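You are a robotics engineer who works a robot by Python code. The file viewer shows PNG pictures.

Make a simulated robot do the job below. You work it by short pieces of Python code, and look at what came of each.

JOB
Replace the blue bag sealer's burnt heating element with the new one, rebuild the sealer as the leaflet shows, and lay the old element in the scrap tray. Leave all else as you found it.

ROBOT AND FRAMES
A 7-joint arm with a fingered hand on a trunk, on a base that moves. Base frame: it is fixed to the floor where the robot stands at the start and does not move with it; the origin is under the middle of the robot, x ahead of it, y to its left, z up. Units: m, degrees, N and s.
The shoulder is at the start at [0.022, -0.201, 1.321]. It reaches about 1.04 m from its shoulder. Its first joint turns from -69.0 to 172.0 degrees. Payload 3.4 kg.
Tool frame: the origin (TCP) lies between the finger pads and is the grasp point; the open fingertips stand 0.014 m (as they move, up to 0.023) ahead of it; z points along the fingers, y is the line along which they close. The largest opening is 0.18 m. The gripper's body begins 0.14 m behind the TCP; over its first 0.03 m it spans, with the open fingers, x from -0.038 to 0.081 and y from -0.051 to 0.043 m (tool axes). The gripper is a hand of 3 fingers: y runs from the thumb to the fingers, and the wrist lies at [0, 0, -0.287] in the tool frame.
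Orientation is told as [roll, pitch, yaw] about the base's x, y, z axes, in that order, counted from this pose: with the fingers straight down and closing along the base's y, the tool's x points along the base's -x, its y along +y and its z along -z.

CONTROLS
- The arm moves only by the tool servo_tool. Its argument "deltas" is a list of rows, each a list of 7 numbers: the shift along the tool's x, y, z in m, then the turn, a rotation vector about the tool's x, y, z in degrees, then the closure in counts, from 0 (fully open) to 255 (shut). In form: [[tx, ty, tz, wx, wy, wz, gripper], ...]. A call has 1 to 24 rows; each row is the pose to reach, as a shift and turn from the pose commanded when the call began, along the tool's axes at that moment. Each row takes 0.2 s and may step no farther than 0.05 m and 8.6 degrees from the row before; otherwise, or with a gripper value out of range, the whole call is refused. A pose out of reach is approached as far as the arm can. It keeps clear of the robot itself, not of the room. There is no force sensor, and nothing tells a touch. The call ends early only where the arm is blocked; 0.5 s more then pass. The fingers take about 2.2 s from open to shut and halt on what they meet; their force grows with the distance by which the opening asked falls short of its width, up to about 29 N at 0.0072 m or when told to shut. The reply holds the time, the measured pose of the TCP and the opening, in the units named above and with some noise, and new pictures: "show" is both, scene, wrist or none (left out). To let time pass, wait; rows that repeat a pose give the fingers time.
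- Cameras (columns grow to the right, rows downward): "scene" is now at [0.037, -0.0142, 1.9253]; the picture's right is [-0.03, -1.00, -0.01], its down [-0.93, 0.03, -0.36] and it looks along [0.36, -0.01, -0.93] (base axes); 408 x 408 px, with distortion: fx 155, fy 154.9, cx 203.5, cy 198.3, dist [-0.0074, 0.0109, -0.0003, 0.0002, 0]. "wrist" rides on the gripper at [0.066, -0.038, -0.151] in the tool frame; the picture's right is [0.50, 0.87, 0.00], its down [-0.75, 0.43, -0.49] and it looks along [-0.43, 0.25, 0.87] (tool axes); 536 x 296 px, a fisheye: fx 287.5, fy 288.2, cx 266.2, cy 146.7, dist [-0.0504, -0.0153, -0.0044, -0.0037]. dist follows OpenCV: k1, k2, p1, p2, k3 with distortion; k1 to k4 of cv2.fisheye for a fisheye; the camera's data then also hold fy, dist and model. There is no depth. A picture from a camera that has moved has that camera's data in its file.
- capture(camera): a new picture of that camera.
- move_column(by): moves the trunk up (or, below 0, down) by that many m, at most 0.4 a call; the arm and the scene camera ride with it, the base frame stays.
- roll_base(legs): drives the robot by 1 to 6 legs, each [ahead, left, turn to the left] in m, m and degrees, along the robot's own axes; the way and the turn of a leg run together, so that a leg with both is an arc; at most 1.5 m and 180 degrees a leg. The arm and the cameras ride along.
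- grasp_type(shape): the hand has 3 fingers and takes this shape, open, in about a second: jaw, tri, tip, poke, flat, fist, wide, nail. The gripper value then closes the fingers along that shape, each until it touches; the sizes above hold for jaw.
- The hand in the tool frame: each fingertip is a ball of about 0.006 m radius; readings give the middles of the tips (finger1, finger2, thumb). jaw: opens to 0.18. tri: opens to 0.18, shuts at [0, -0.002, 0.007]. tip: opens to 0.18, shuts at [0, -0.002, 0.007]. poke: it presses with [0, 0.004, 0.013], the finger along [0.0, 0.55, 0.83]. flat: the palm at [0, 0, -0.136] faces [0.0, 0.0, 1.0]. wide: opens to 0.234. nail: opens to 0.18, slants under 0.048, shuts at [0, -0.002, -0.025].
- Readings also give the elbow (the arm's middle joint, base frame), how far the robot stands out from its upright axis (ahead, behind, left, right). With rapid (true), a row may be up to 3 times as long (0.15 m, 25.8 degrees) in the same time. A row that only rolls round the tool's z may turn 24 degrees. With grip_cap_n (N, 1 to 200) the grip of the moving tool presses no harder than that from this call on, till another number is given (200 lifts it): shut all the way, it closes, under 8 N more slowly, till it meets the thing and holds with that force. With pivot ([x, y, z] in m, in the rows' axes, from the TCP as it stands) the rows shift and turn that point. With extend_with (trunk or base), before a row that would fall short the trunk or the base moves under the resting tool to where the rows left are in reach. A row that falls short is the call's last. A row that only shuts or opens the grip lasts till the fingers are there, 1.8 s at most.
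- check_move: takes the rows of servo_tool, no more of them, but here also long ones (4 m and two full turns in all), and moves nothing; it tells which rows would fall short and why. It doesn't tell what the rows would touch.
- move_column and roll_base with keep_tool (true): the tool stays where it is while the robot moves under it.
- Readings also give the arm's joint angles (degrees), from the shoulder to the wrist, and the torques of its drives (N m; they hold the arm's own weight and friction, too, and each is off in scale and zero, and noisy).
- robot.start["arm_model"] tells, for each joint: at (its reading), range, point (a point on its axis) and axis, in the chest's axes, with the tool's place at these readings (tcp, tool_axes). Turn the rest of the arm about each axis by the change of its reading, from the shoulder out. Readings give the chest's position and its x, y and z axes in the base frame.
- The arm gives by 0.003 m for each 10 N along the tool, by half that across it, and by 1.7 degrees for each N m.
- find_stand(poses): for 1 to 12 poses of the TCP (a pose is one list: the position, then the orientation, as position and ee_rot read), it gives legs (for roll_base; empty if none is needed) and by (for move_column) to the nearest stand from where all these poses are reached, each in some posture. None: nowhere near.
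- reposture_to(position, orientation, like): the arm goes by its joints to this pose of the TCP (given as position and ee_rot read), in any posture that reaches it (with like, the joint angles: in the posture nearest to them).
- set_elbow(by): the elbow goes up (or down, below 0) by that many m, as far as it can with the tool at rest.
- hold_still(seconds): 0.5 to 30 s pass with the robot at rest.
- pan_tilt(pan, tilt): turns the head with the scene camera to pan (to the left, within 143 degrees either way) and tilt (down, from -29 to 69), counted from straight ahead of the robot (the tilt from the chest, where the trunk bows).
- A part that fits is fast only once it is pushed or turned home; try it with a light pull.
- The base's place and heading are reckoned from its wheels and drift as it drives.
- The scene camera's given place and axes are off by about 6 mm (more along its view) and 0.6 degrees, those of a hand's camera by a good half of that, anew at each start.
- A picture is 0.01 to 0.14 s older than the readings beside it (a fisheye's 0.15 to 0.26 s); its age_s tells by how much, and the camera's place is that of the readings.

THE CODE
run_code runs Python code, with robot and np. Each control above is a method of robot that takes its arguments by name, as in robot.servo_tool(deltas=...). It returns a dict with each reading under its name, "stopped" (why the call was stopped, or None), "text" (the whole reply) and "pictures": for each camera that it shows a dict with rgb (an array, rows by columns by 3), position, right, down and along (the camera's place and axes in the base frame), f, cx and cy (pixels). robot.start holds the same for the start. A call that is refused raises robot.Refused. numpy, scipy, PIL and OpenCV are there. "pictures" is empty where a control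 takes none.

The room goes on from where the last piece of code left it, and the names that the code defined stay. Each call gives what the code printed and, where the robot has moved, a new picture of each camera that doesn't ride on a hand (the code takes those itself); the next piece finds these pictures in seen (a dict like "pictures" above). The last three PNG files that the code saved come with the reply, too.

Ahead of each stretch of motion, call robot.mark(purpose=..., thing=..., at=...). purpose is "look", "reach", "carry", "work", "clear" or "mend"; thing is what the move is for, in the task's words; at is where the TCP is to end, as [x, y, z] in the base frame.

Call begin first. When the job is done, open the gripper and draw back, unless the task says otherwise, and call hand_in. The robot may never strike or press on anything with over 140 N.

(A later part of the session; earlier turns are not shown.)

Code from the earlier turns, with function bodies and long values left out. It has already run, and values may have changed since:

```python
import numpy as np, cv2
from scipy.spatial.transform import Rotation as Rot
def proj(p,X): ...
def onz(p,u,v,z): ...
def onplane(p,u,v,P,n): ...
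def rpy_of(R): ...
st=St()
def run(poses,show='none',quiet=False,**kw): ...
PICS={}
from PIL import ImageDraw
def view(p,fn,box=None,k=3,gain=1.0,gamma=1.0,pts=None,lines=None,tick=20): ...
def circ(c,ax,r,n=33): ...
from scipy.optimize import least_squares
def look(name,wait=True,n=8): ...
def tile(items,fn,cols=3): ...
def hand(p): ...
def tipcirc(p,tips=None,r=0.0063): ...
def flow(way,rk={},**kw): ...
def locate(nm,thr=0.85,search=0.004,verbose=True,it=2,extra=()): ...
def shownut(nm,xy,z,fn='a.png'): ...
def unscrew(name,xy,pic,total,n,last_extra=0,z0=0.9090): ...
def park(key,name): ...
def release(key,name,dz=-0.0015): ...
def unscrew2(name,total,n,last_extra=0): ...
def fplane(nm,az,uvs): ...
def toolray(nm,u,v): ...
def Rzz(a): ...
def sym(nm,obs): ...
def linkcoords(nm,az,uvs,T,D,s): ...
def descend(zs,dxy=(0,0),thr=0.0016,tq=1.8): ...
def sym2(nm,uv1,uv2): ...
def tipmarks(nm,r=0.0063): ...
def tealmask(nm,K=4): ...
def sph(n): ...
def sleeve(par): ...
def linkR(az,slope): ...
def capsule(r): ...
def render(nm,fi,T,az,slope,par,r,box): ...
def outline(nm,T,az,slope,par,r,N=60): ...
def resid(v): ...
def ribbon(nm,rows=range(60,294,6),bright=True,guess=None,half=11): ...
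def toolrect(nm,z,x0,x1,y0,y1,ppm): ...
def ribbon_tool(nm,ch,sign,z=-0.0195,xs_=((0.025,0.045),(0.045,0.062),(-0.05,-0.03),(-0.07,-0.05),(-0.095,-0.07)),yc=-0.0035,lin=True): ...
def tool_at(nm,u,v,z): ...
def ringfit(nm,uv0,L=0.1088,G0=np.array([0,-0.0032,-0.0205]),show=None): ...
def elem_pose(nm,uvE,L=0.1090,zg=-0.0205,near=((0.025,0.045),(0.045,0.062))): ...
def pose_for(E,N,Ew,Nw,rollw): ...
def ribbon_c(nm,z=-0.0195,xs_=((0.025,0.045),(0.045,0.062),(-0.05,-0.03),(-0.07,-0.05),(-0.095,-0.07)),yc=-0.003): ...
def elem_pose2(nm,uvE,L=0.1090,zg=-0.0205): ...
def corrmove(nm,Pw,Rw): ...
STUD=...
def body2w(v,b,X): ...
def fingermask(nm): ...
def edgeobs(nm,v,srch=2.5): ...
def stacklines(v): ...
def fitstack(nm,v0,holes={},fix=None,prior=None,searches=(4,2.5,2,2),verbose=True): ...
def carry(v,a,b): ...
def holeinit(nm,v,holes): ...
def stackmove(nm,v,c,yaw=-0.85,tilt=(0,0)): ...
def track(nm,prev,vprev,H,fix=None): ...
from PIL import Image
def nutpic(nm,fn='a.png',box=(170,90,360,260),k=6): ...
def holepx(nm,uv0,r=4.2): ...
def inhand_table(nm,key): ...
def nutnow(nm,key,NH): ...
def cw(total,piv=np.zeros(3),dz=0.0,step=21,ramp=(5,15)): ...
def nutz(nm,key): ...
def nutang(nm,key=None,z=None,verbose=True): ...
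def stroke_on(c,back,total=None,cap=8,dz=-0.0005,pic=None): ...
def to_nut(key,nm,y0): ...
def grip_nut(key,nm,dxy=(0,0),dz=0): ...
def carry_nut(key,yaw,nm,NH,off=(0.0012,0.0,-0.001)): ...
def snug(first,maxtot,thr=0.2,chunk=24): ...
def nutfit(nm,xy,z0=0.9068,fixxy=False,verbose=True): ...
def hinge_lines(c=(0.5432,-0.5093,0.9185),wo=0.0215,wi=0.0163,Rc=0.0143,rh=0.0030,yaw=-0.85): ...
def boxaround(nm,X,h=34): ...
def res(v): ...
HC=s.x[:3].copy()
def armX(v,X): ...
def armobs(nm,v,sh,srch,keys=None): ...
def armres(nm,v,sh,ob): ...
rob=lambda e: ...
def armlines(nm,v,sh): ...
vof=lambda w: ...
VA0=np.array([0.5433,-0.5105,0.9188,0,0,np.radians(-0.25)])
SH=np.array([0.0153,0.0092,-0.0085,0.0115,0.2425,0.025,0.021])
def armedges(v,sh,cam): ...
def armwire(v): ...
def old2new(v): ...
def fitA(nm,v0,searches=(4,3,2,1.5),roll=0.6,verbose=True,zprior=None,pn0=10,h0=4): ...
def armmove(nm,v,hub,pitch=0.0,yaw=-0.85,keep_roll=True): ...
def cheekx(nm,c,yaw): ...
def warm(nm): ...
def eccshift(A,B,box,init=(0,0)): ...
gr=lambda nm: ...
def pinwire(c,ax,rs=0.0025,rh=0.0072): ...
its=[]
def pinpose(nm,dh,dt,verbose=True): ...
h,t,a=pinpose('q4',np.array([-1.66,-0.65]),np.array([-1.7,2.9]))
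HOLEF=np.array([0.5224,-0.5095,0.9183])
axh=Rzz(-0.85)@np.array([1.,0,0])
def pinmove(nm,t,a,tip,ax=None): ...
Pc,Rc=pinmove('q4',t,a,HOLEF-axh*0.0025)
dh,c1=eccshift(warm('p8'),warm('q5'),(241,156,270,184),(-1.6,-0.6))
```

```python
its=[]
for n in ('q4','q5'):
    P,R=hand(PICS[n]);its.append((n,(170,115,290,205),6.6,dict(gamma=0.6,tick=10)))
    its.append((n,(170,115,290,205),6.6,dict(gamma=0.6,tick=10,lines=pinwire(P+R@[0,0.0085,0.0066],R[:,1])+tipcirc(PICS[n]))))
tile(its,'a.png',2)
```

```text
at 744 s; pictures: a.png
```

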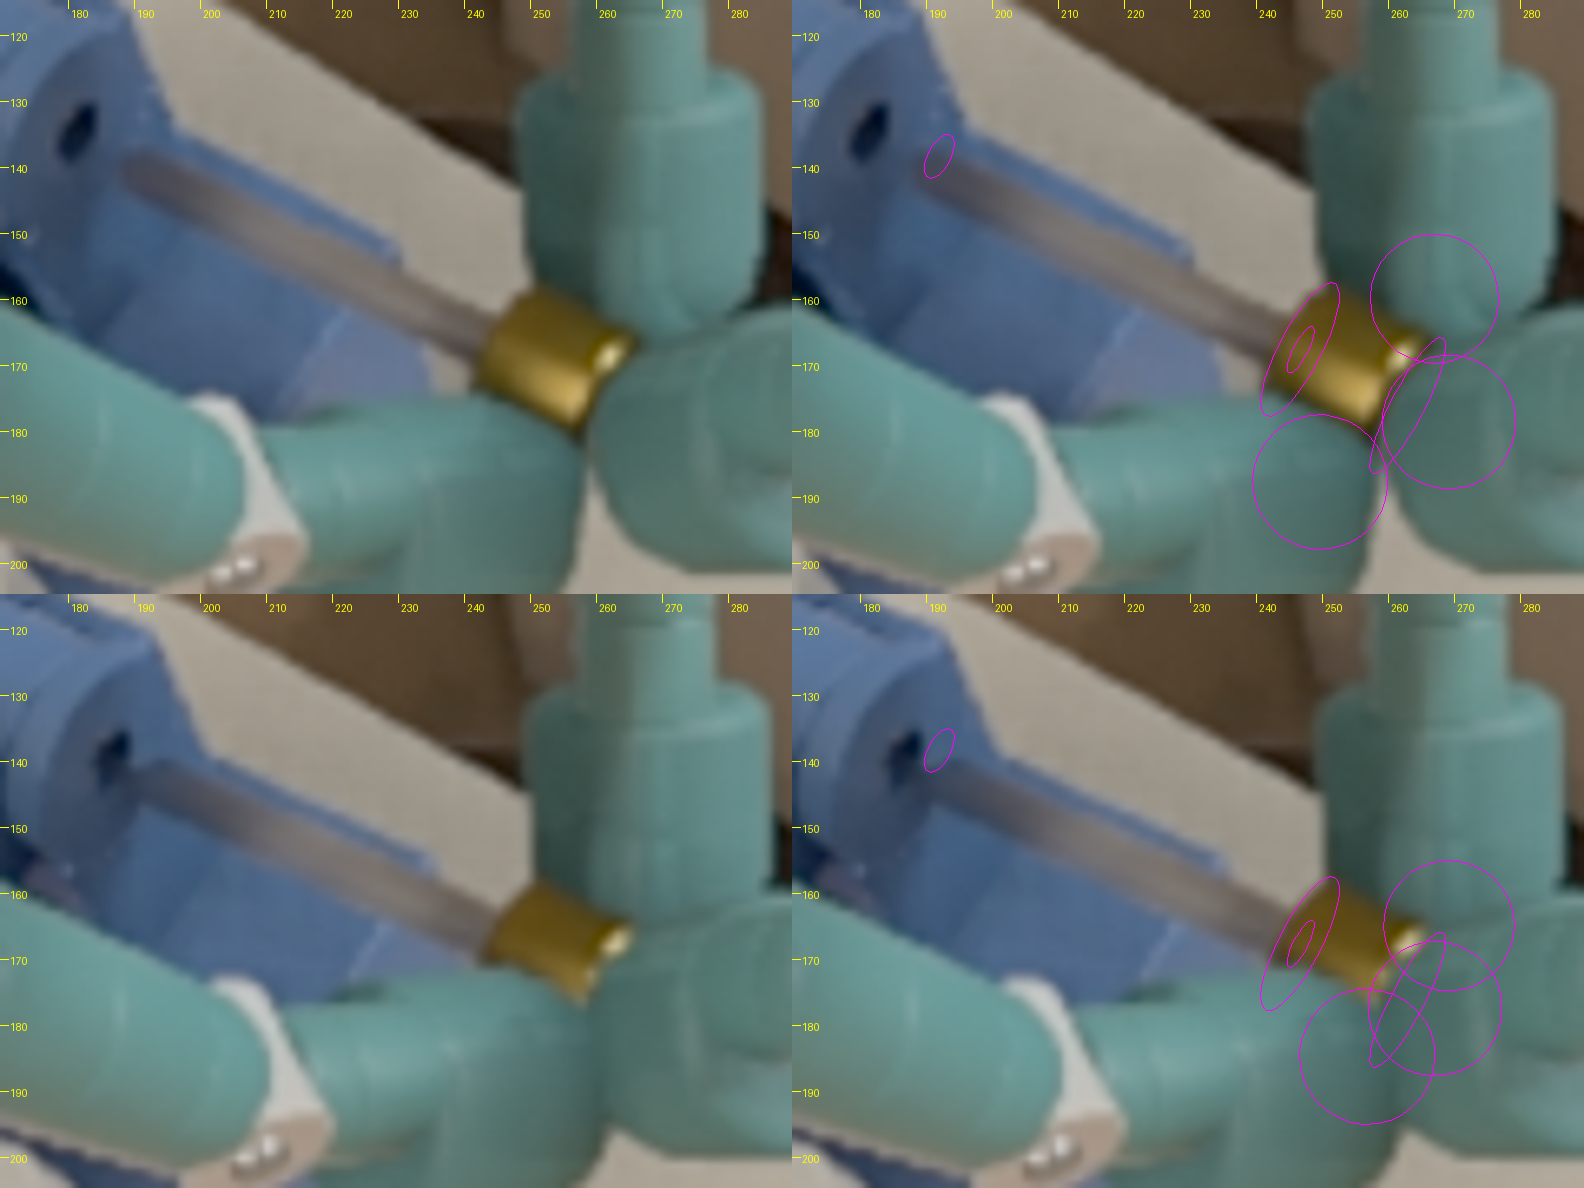

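```python
def stretch(nm,box,k=16):
    a=PICS[nm]['rgb'].astype(np.float32)[box[1]:box[3],box[0]:box[2]];L=a.mean(2);ch=(a[...,0]-a[...,2])/(a.sum(2)+10)
    o=[]
    for x,lo,hi in ((L,10,75),(ch,-0.30,0.08)):
        im=Image.fromarray(np.clip((x-lo)/(hi-lo)*255,0,255).astype(np.uint8)).resize((a.shape[1]*k,a.shape[0]*k),Image.BICUBIC).convert('RGB');d=ImageDraw.Draw(im)
        for u in range((box[0]//5+1)*5,box[2],5): X=(u-box[0]+.5)*k;d.line([X,0,X,8],fill='yellow');d.text((X+2,8),str(u),fill='yellow')
        for v in range((box[1]//5+1)*5,box[3],5): Y=(v-box[1]+.5)*k;d.line([0,Y,8,Y],fill='yellow');d.text((10,Y-5),str(v),fill='yellow')
        o.append(np.array(im))
    return np.vstack(o)
Image.fromarray(np.hstack([stretch(n,(176,126,209,153)) for n in('p8','q4','q5')])).save('a.png')
```

```text
at 744 s; pictures: a.png
```

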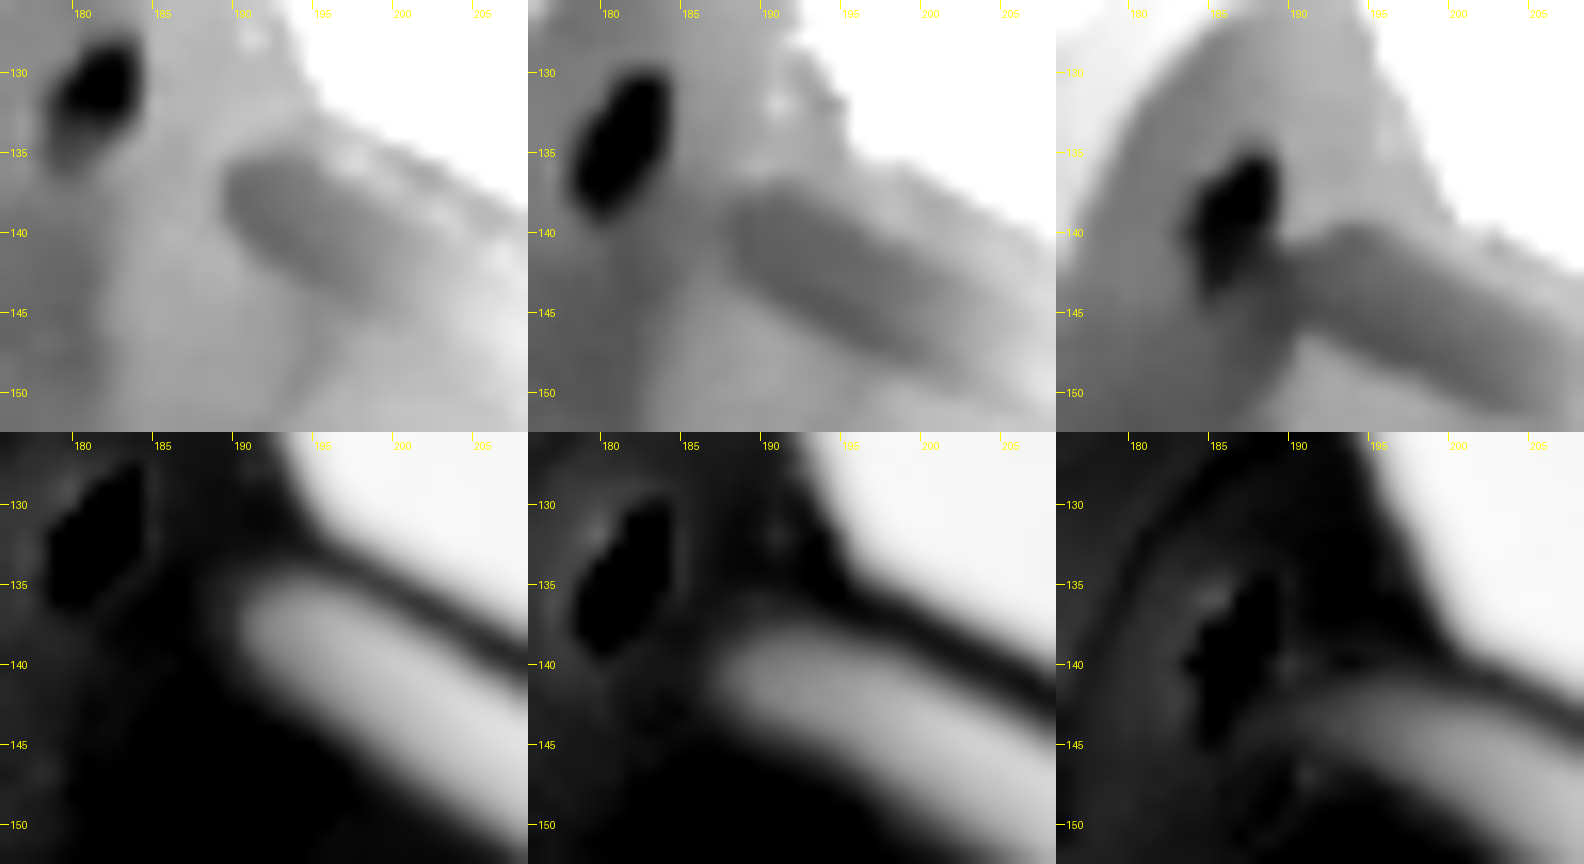

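```python
for box in [(243,157,262,168),(245,157,268,171),(258,163,268,172)]: print(eccshift(warm('q4'),warm('q5'),box),eccshift(gr('q4'),gr('q5'),box))
pinpose('q4',np.array([-1.66,-0.65]),np.array([-2.0,2.5]))
h,t,a=pinpose('q5',np.array([-1.0,-1.0]),np.array([0.8,4.9]))
view('q5','a.png',(170,115,290,205),12,gamma=0.6,tick=10,lines=pinwire(h,a))
Pc,Rc=pinmove('q5',t,a,HOLEF-axh*0.002);print(Pc-st.p,rpy_of(Rc))
```

```text
(array([0.6208, 0.0974]), 0.99) (array([0.1757, 0.3014]), 0.982)
(array([ 0.0715, -0.8352]), 0.979) (array([ 0.898, -0.688]), 0.902)
(array([ 0.3638, -1.0857]), 0.984) (array([ 1.212 , -1.0054]), 0.932)
q4 in hand [0.08 1.17 0.12] yaw/pitch in hand [1.79 1.88] sd [0.34 0.61] 
  head [ 0.4641 -0.5107  0.9173] tip [ 0.5151 -0.5095  0.9157] axis yaw 1.36 rise -1.77
q5 in hand [-0.26  0.88 -0.  ] yaw/pitch in hand [1.14 6.67] sd [0.34 0.55] 
  head [ 0.4674 -0.5089  0.9194] tip [ 0.5182 -0.5103  0.9155] axis yaw -1.55 rise -4.41
[ 0.0016  0.0001 -0.0018] [  6.8639   0.1528 -92.025 ]
at 744 s; pictures: a.png
```

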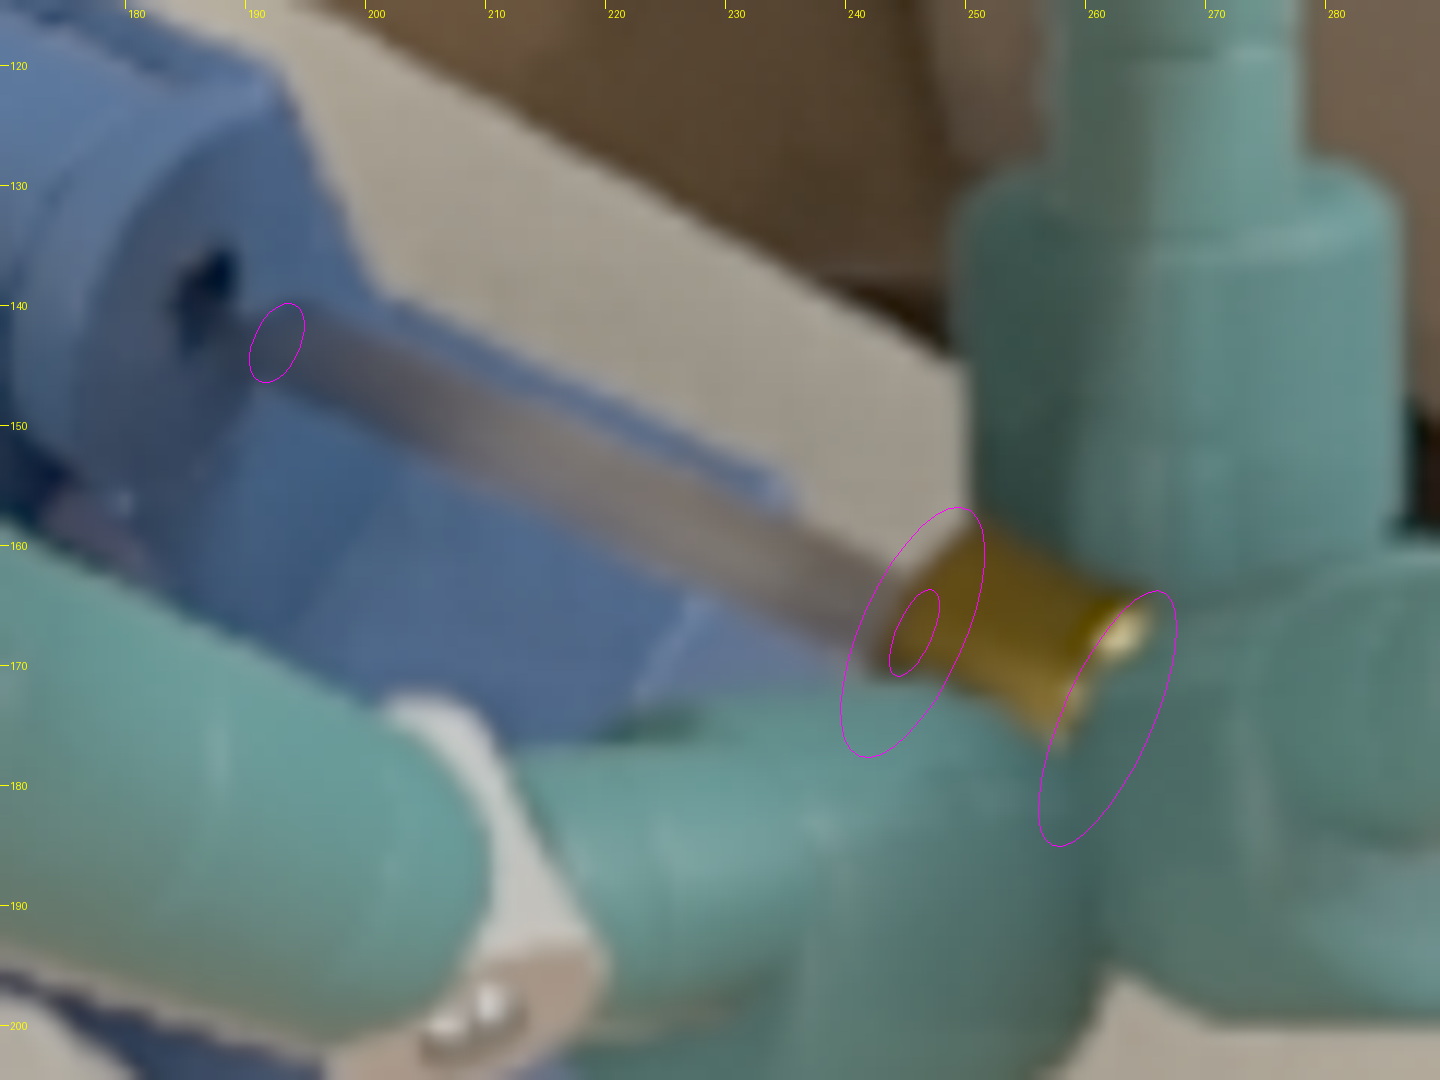

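```python
look('q6',wait=False);locate('q6')
print('shaft',eccshift(warm('q5'),warm('q6'),(196,138,225,160)),'head',eccshift(warm('q5'),warm('q6'),(242,156,268,180)),'tip',eccshift(gr('q5'),gr('q6'),(190,137,201,149)))
Image.fromarray(np.hstack([stretch(n,(176,126,209,153)) for n in('q5','q6')])).save('a.png')
```

```text
q6 tcp(cam) [ 0.4572 -0.5071  0.9267] [  2.24  -0.05 -92.69] cmd [ 0.459  -0.5061  0.9251] read [0.4582, -0.5064, 0.9275] gap 0.0056 tips [[0.0074, 0.0026, 0.0052], [-0.0087, 0.003, 0.0065], [0.0001, -0.0005, 0.0051]]
  loc q6: n=7 med=0.11 dv [ 0.5 -1.1 -1. ] [-0.03  0.02  0.01] sd [0.37 0.26 0.4 ] hand [ 0.4578 -0.5082  0.9256] [  2.23  -0.07 -92.68]
shaft (array([-0.0218, -0.021 ]), 1.0) head (array([-0.0031, -0.0061]), 1.0) tip (array([ 0.0063, -0.0146]), 0.999)
at 744 s; pictures: a.png
```

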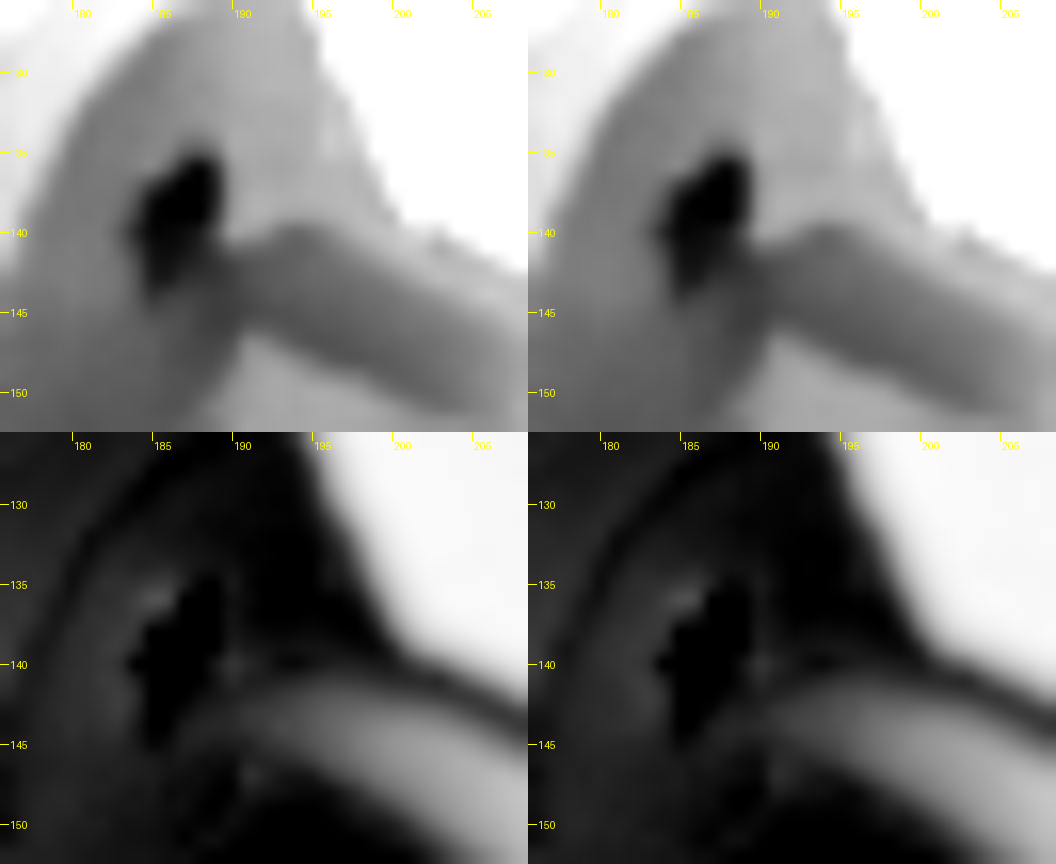

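```python
axu=axh+[0,0,0.008];axu/=np.linalg.norm(axu)
Pc,Rc=pinmove('q5',t,a,HOLEF-axh*0.003+[0,0,0.0003],axu);print(Pc-st.p,rpy_of(Rc))
r=flow([(Pc,Rc)],v=0.003,acc=0.002,vend=0.0015,av=2.0)
look('q7');locate('q7');nutfit('q7',STUD['FR'],0.9072)
print('shaft',eccshift(warm('q5'),warm('q7'),(205,141,225,160)),'head',eccshift(warm('q5'),warm('q7'),(242,156,268,180)))
Image.fromarray(np.hstack([stretch(n,(176,126,212,156)) for n in('q5','q7')])).save('a.png')
view('q7','b.png',(170,115,290,205),10,gamma=0.6,tick=10,lines=[circ(HOLEF+[0,0,0.0003],axh,0.0032)])
```

```text
[ 0.0006  0.0001 -0.002 ] [  7.3223   0.1593 -92.0237]
t 744.9 pos [0.4585, -0.5076, 0.9243] rot [7.3, 0.1, -92.2] gap 0.0047 stopped None | err mm [-1.1 -1.6  1.2] elbow [0.0714, -0.5832, 1.2988] q [51.7, 86.4, -68.1, 115.3, 76.2, -69.7, 33.0]
q7 tcp(cam) [ 0.4573 -0.5086  0.9249] [  7.32   0.23 -92.22] cmd [ 0.4596 -0.506   0.9231] read [0.4585, -0.5075, 0.9243] gap 0.0046 tips [[0.0074, 0.0026, 0.0052], [-0.0087, 0.003, 0.0065], [0.0003, 0.0004, 0.0035]]
  loc q7: n=8 med=0.11 dv [ 0.6  0.3 -1.4] [-0.07  0.04  0.1 ] sd [0.36 0.25 0.41] hand [ 0.4579 -0.5083  0.9235] [  7.28   0.16 -92.12]
  q7: centre [ 0.5139 -0.3996] R 12.36 angle 35.0 rms 0.26 n 180 px [123.65 279.71] -> top z on axis 0.9071
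shaft (array([3.0728, 2.9957]), 0.965) head (array([-2.4793, -1.1075]), 0.939)
at 745 s; pictures: scene, a.png, b.png
```

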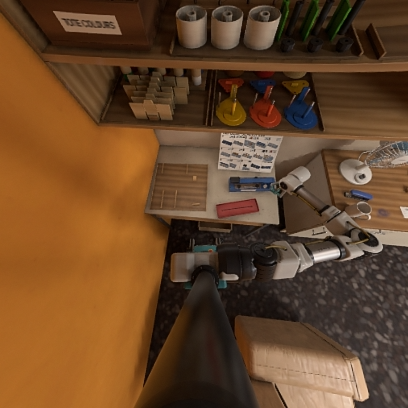

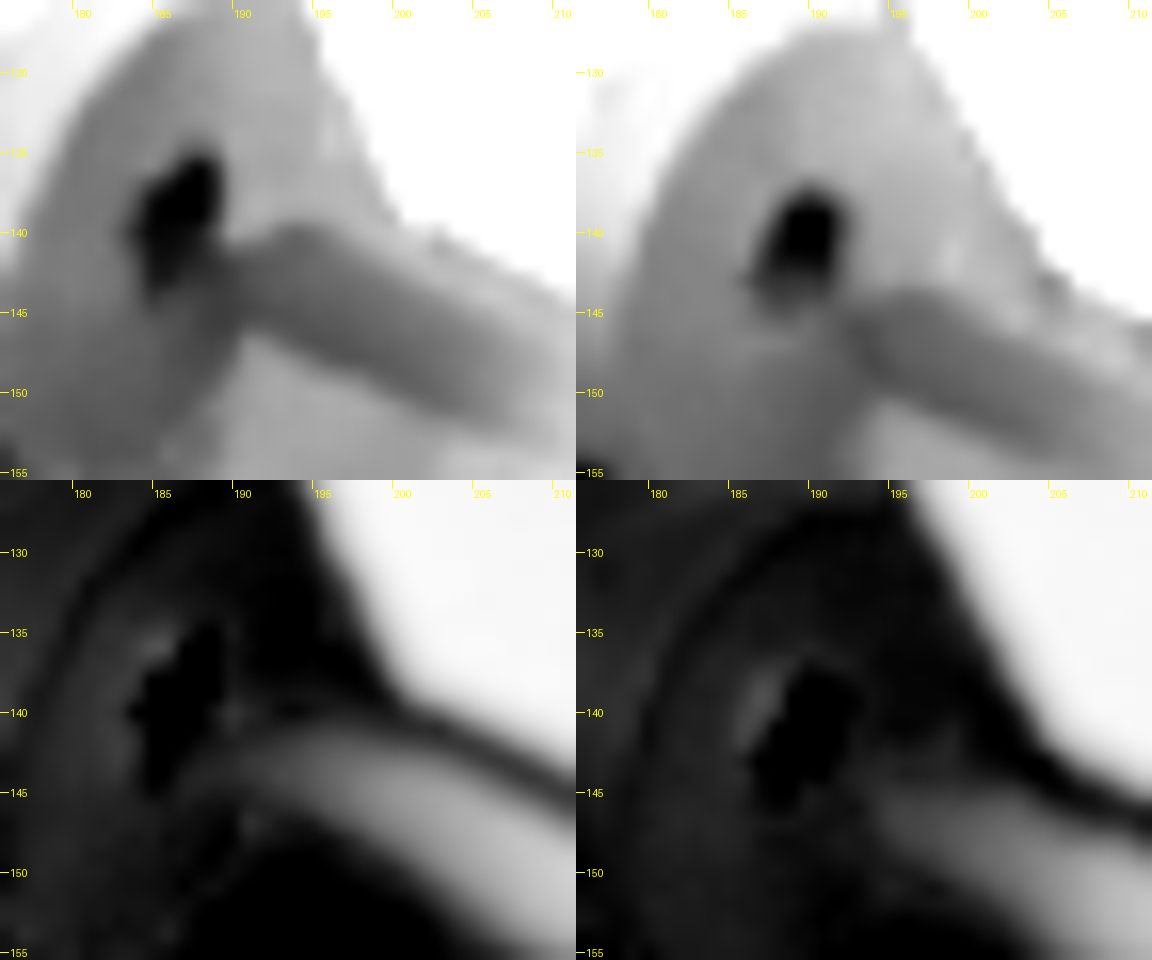

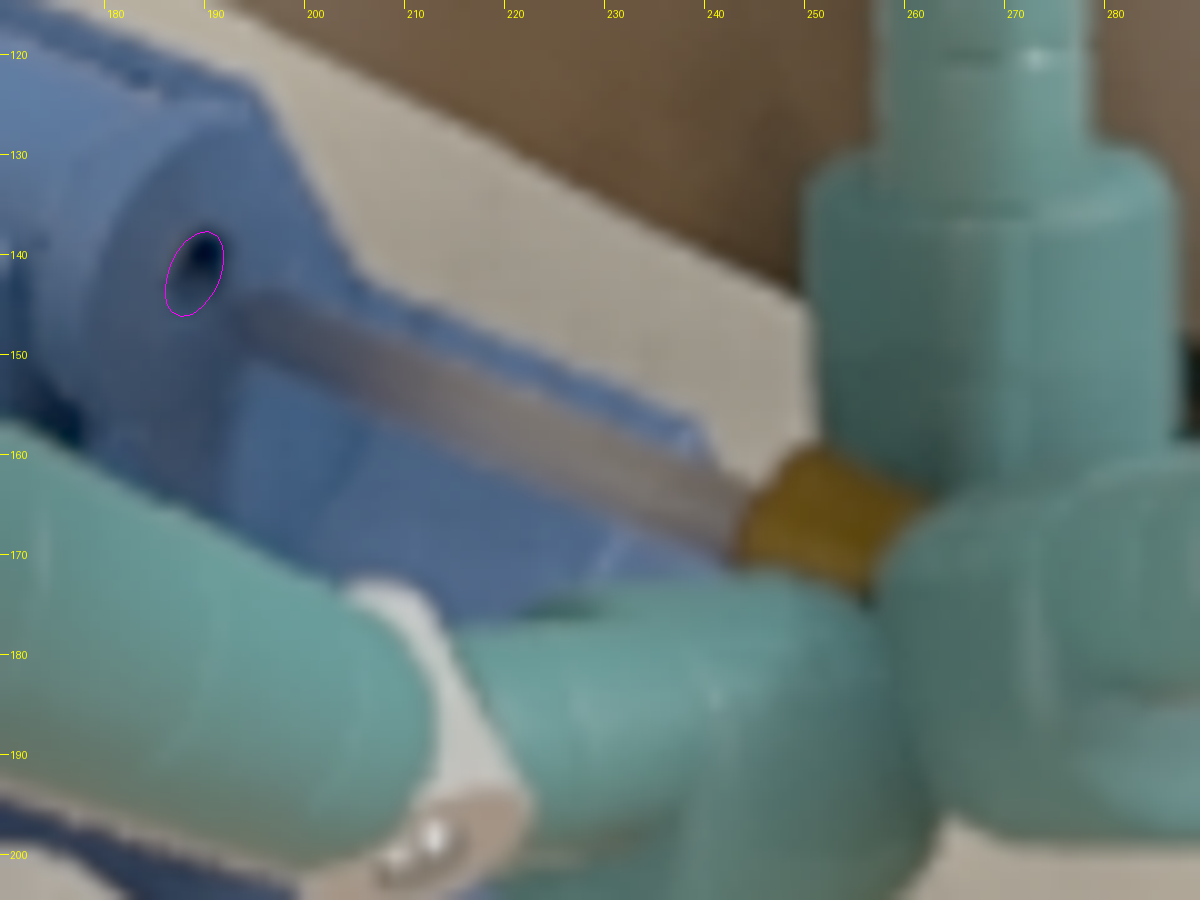

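```python
look('q8');locate('q8')
print('tip',eccshift(gr('q7'),gr('q8'),(192,141,203,153)),'shaft',eccshift(warm('q7'),warm('q8'),(205,145,225,163)),'head',eccshift(warm('q7'),warm('q8'),(242,156,256,172)),'hole',eccshift(gr('q7'),gr('q8'),(183,134,193,144)))
h,t,a=pinpose('q7',np.array([-1.0,-0.3]),np.array([3.5,8.9]))
Image.fromarray(np.hstack([stretch(n,(176,126,212,156)) for n in('q7','q8')])).save('a.png')
view('q7','b.png',(170,115,290,205),10,gamma=0.6,tick=10,lines=[circ(HOLEF+[0,0,0.0003],axh,0.0032)]+pinwire(h,a))
```

```text
q8 tcp(cam) [ 0.4573 -0.5085  0.9249] [  7.32   0.23 -92.22] cmd [ 0.4596 -0.506   0.9231] read [0.4586, -0.5075, 0.9243] gap 0.0046 tips [[0.0074, 0.0026, 0.0052], [-0.0087, 0.003, 0.0065], [0.0003, 0.0004, 0.0035]]
  loc q8: n=8 med=0.12 dv [ 0.6  0.3 -1.4] [-0.07  0.04  0.09] sd [0.36 0.25 0.41] hand [ 0.458  -0.5082  0.9236] [  7.28   0.16 -92.13]
tip (array([0.1329, 0.1736]), 0.987) shaft (array([0.0455, 0.0292]), 0.999) head (array([-0.0177,  0.0912]), 0.997) hole (array([-0.0606,  0.058 ]), 0.995)
q7 in hand [0.02 0.71 0.32] yaw/pitch in hand [ 0.72 12.14] sd [0.33 0.51] 
  head [ 0.4679 -0.5086  0.9178] tip [ 0.5187 -0.5098  0.9136] axis yaw -1.41 rise -4.68
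at 746 s; pictures: scene, a.png, b.png
```

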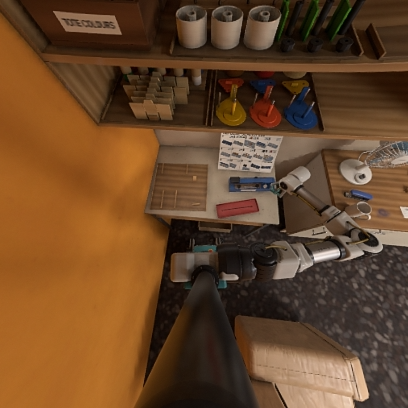

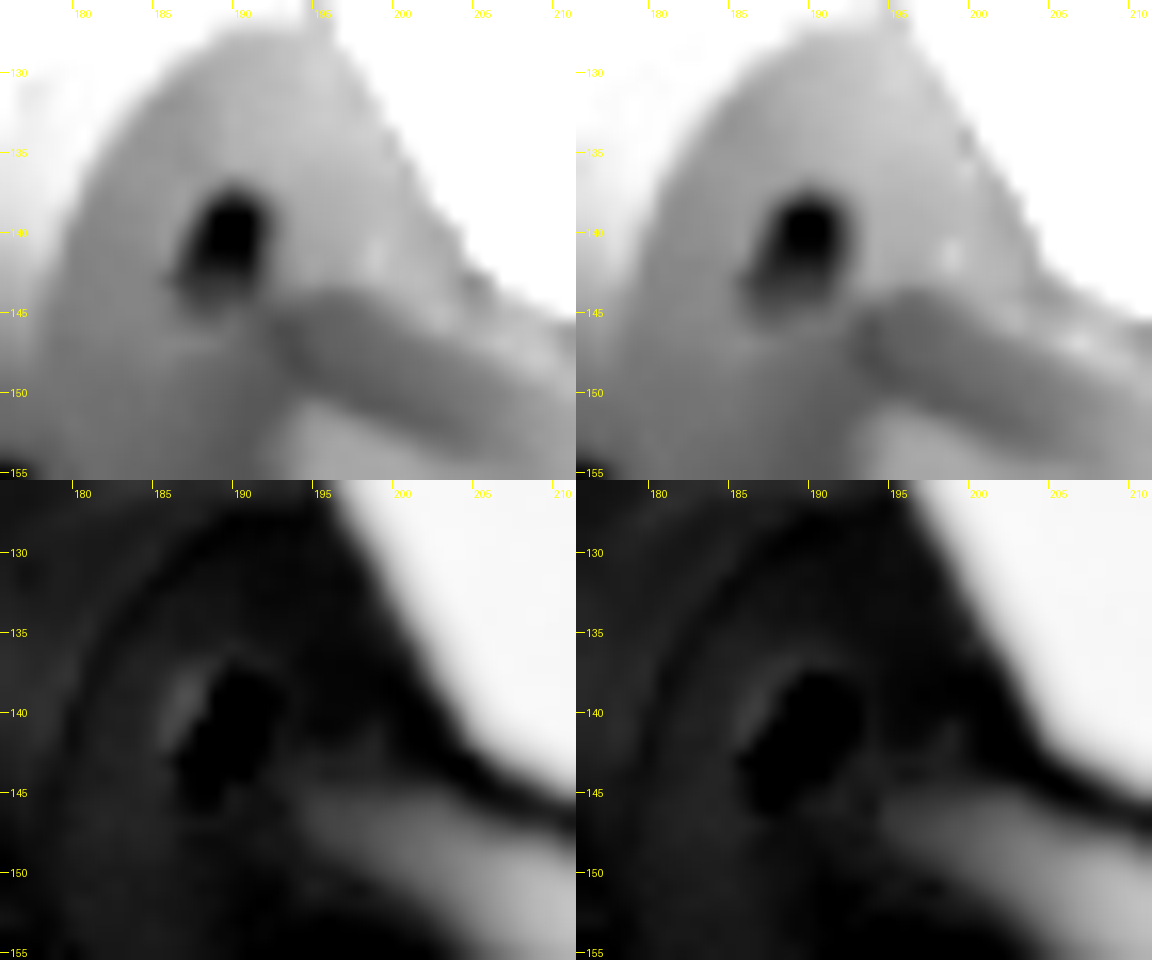

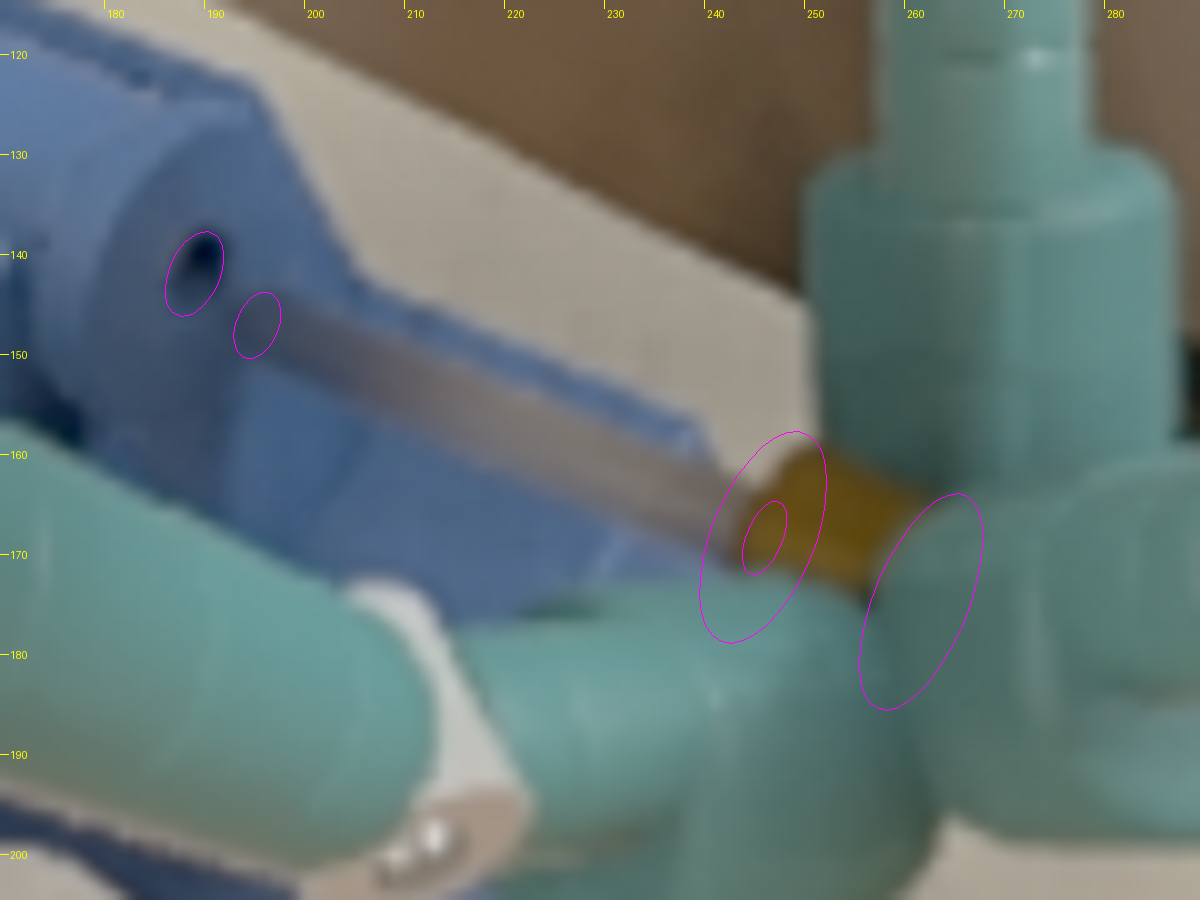

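```python
h,t,a=pinpose('q8',np.array([-0.7,-0.1]),np.array([3.6,9.0]))
e=t+0.001*a;dray=e-PICS['q8']['position'];dray/=dray[0];HM=HOLEF+[0,0,0.0003]
mv_=HM-dray*0.0022-e;print('ray',dray,'move',mv_*1e3,'end px',proj(PICS['q8'],e))
p0=st.p.copy()
r=run([(p0+mv_*f+[-0.0005*(f<0.9),0,0],st.R,255) for f in (0.15,0.45,0.8,1.0)])
look('q9');locate('q9')
print('tip',eccshift(gr('q8'),gr('q9'),(194,142,203,153)),'shaft',eccshift(warm('q8'),warm('q9'),(205,145,225,163)),'head',eccshift(warm('q8'),warm('q9'),(242,156,256,172)),'hole px',proj(PICS['q9'],HM))
Image.fromarray(np.hstack([stretch(n,(176,128,212,158)) for n in('q8','q9')])).save('a.png')
view('q9','b.png',(170,115,290,205),10,gamma=0.6,tick=10,lines=[circ(HM,axh,0.0032)])
```

```text
q8 in hand [0.04 0.47 0.33] yaw/pitch in hand [ 0.79 11.95] sd [0.33 0.51] 
  head [ 0.4677 -0.5085  0.9178] tip [ 0.5186 -0.5097  0.9138] axis yaw -1.34 rise -4.5
ray [ 1.     -0.5575 -1.3872] move [0.6342 1.4705 7.9189] end px [[194.3981 146.7794]]
t 747.2 pos [0.4608, -0.506, 0.9324] rot [7.3, 0.2, -92.1] gap 0.0047 stopped None | err mm [ 0.6 -1.5  1.4] elbow [0.0714, -0.5848, 1.3047] q [52.2, 86.5, -67.5, 115.6, 76.7, -70.8, 33.1]
q9 tcp(cam) [ 0.4585 -0.5066  0.9317] [  7.34   0.08 -92.13] cmd [ 0.4602 -0.5045  0.931 ] read [0.4607, -0.5057, 0.9325] gap 0.0047 tips [[0.0074, 0.0026, 0.0052], [-0.0087, 0.003, 0.0065], [0.0003, 0.0004, 0.0035]]
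  loc q9: n=9 med=0.09 dv [ 0.8  0.2 -0.4] [-0.   -0.01  0.01] sd [0.36 0.27 0.4 ] hand [ 0.4593 -0.5064  0.9313] [  7.36   0.08 -92.12]
tip (array([ 0.6205, -0.7455]), 0.866) shaft (array([-4.7735, -1.9559]), 0.833) head (array([ 0.2696, -0.3557]), 0.967) hole px [[195.4112 146.7124]]
at 748 s; pictures: scene, a.png, b.png
```

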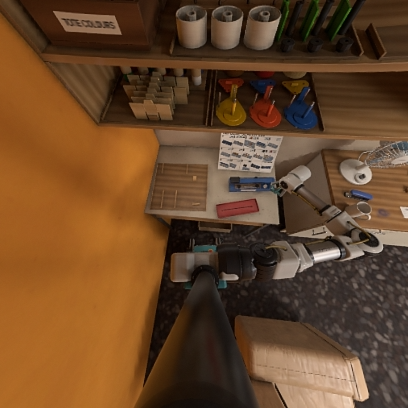

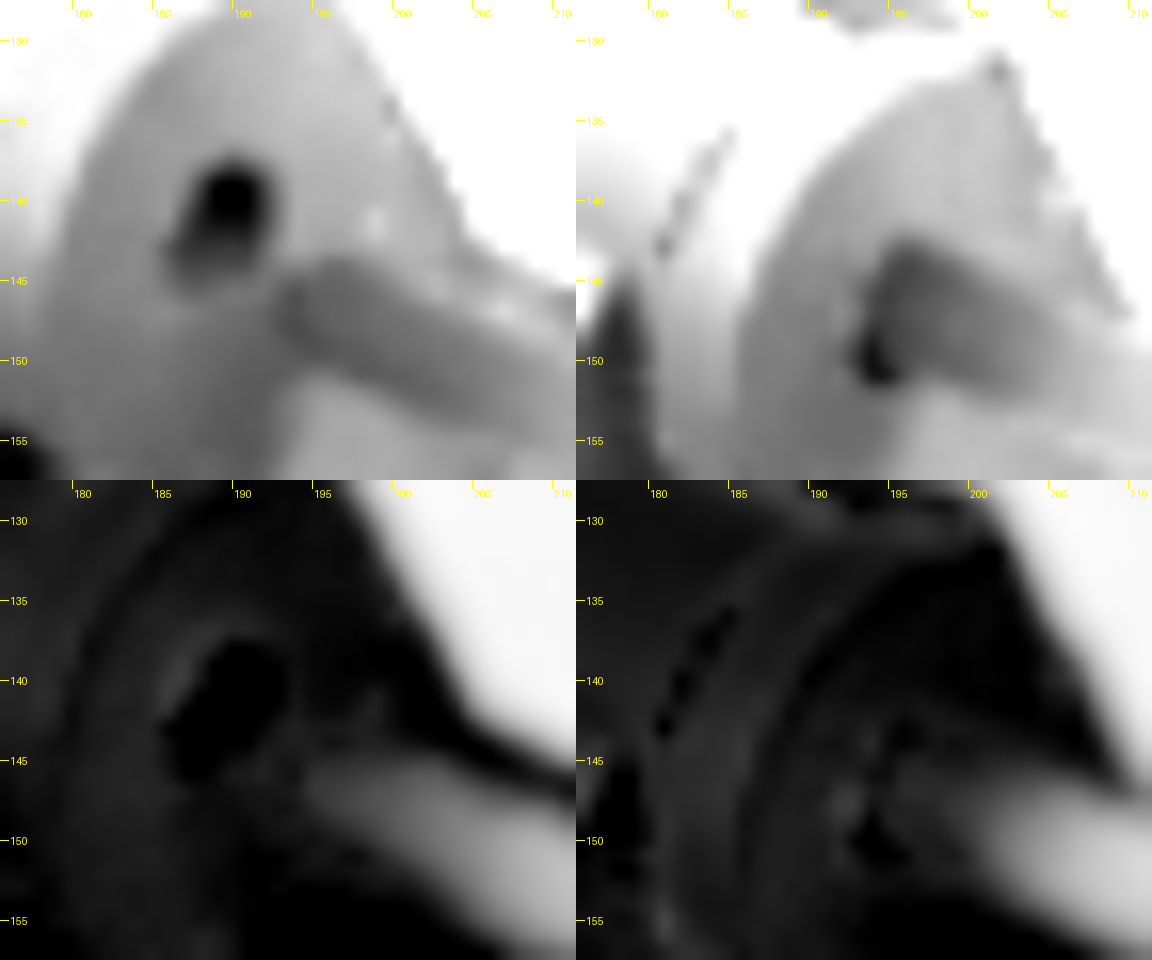

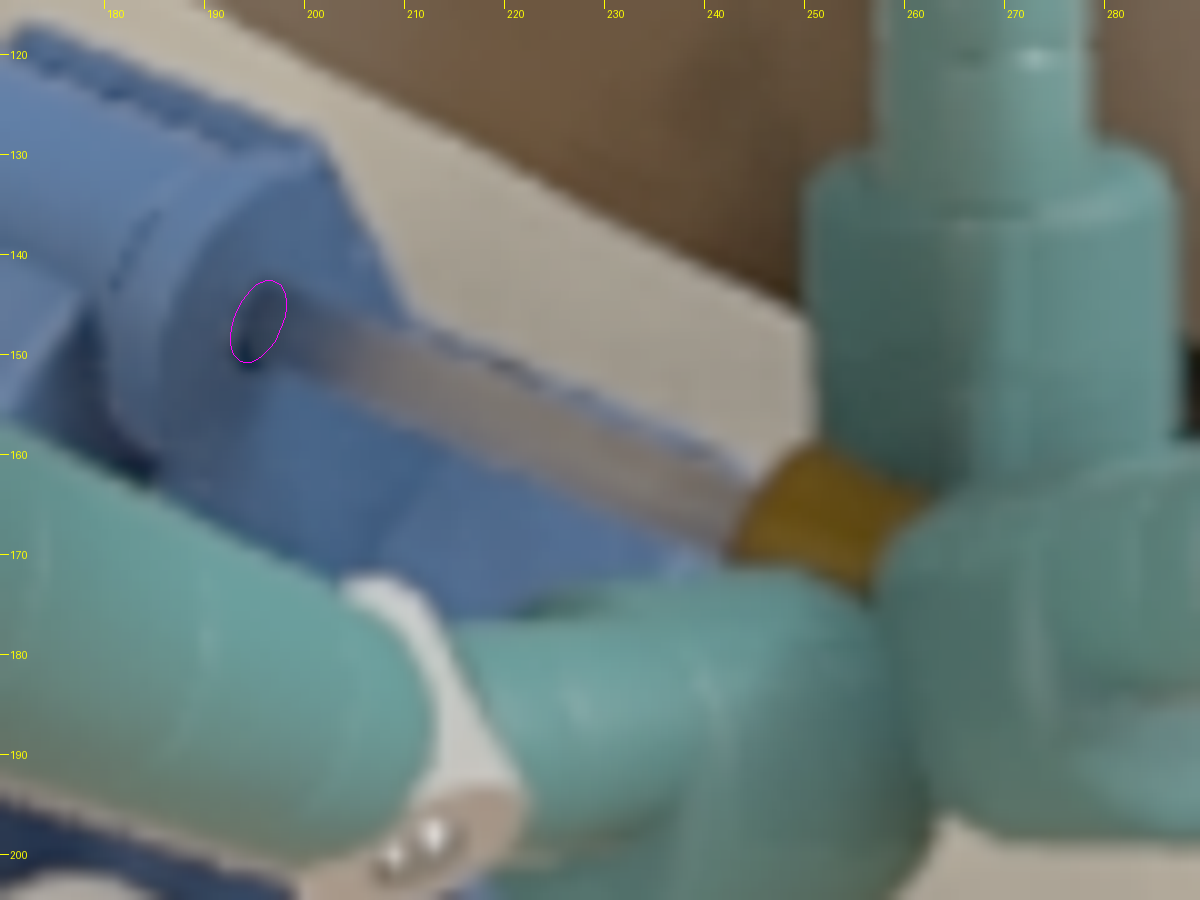

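```python
robot.mark(purpose='work',thing='hinge pin',at=[0.506,-0.509,0.9245])
p0=st.p.copy();print(st.last['joint torques'])
r=run([(p0+np.array(d)*1e-3,st.R,255) for d in ((0.5,-0.5,-1.1),(1.3,-1.0,-2.2),(2.3,-1.4,-3.2),(3.8,-1.5,-3.9),(5.8,-1.5,-4.5))]);print(r['joint torques'],r['fingertips'])
look('q10');locate('q10')
print('head',eccshift(warm('q9'),warm('q10'),(242,156,256,172)),'hole px',proj(PICS['q10'],HM))
Image.fromarray(np.hstack([stretch(n,(180,130,216,160)) for n in('q9','q10')])).save('a.png')
view('q10','b.png',(170,115,290,205),10,gamma=0.6,tick=10,lines=[circ(HM,axh,0.0032)])
```

```text
[10.72, 12.06, 10.09, -0.37, -0.93, 0.06, 0.03]
t 749.3 pos [0.4644, -0.5064, 0.9275] rot [7.3, 0.2, -92.1] gap 0.0 stopped None | err mm [-1.6 -0.4  1. ] elbow [0.0768, -0.5805, 1.2977] q [52.2, 85.5, -67.4, 114.5, 76.5, -70.8, 32.8]
[11.05, 12.06, 9.77, -0.06, -0.91, 0.09, -0.01] [[0.0057, 0.0021, 0.0079], [-0.0064, 0.0025, 0.0071], [0.0, 0.0015, 0.0062]]
q10 tcp(cam) [ 0.4638 -0.5068  0.9271] [  7.2    0.19 -92.25] cmd [ 0.466  -0.506   0.9265] read [0.4643, -0.5066, 0.9275] gap 0.0 tips [[0.0049, 0.0026, 0.007], [-0.0064, 0.0025, 0.0071], [0.0001, 0.0006, 0.0045]]
  loc q10: n=8 med=0.11 dv [ 1.  -0.6  0.6] [-0.05 -0.05  0.11] sd [0.37 0.25 0.4 ] hand [ 0.4648 -0.5074  0.9277] [  7.25   0.14 -92.13]
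Traceback (most recent call last):
  File "code253", line 5, in <module>
    print('head',eccshift(warm('q9'),warm('q10'),(242,156,256,172)),'hole px',proj(PICS['q10'],HM))
                 ~~~~~~~~^^^^^^^^^^^^^^^^^^^^^^^^^^^^^^^^^^^^^^^^^^
  File "code243", line 5, in eccshift
    cc,w=cv2.findTransformECC(A[box[1]:box[3],box[0]:box[2]].copy(),B.copy(),w,cv2.MOTION_TRANSLATION,(3,200,1e-6),None,1);return w[:,2]-box[:2],round(cc,3)
         ~~~~~~~~~~~~~~~~~~~~^^^^^^^^^^^^^^^^^^^^^^^^^^^^^^^^^^^^^^^^^^^^^^^^^^^^^^^^^^^^^^^^^^^^^^^^^^^^^^^^^^^^^^^^^^^^^
cv2.error: OpenCV(4.12.0) /io/opencv/modules/video/src/ecc.cpp:589: error: (-7:Iterations do not converge) The algorithm stopped before its convergence. The correlation is going to be minimized. Images may be uncorrelated or non-overlapped in function 'findTransformECC'
at 750 s; pictures: scene
```

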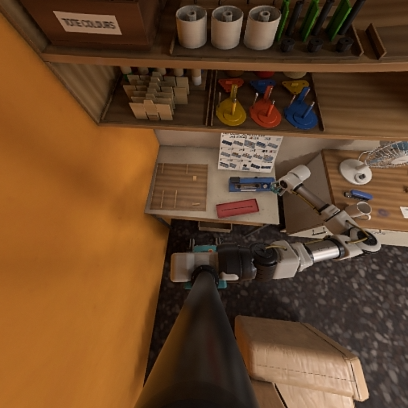

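```python
view('q10','b.png',(160,105,300,215),10,gamma=0.6,tick=10,lines=[circ(HM,axh,0.0032)])
view('q10','a.png',k=3,gamma=0.7)
```

```text
at 750 s; pictures: b.png, a.png
```

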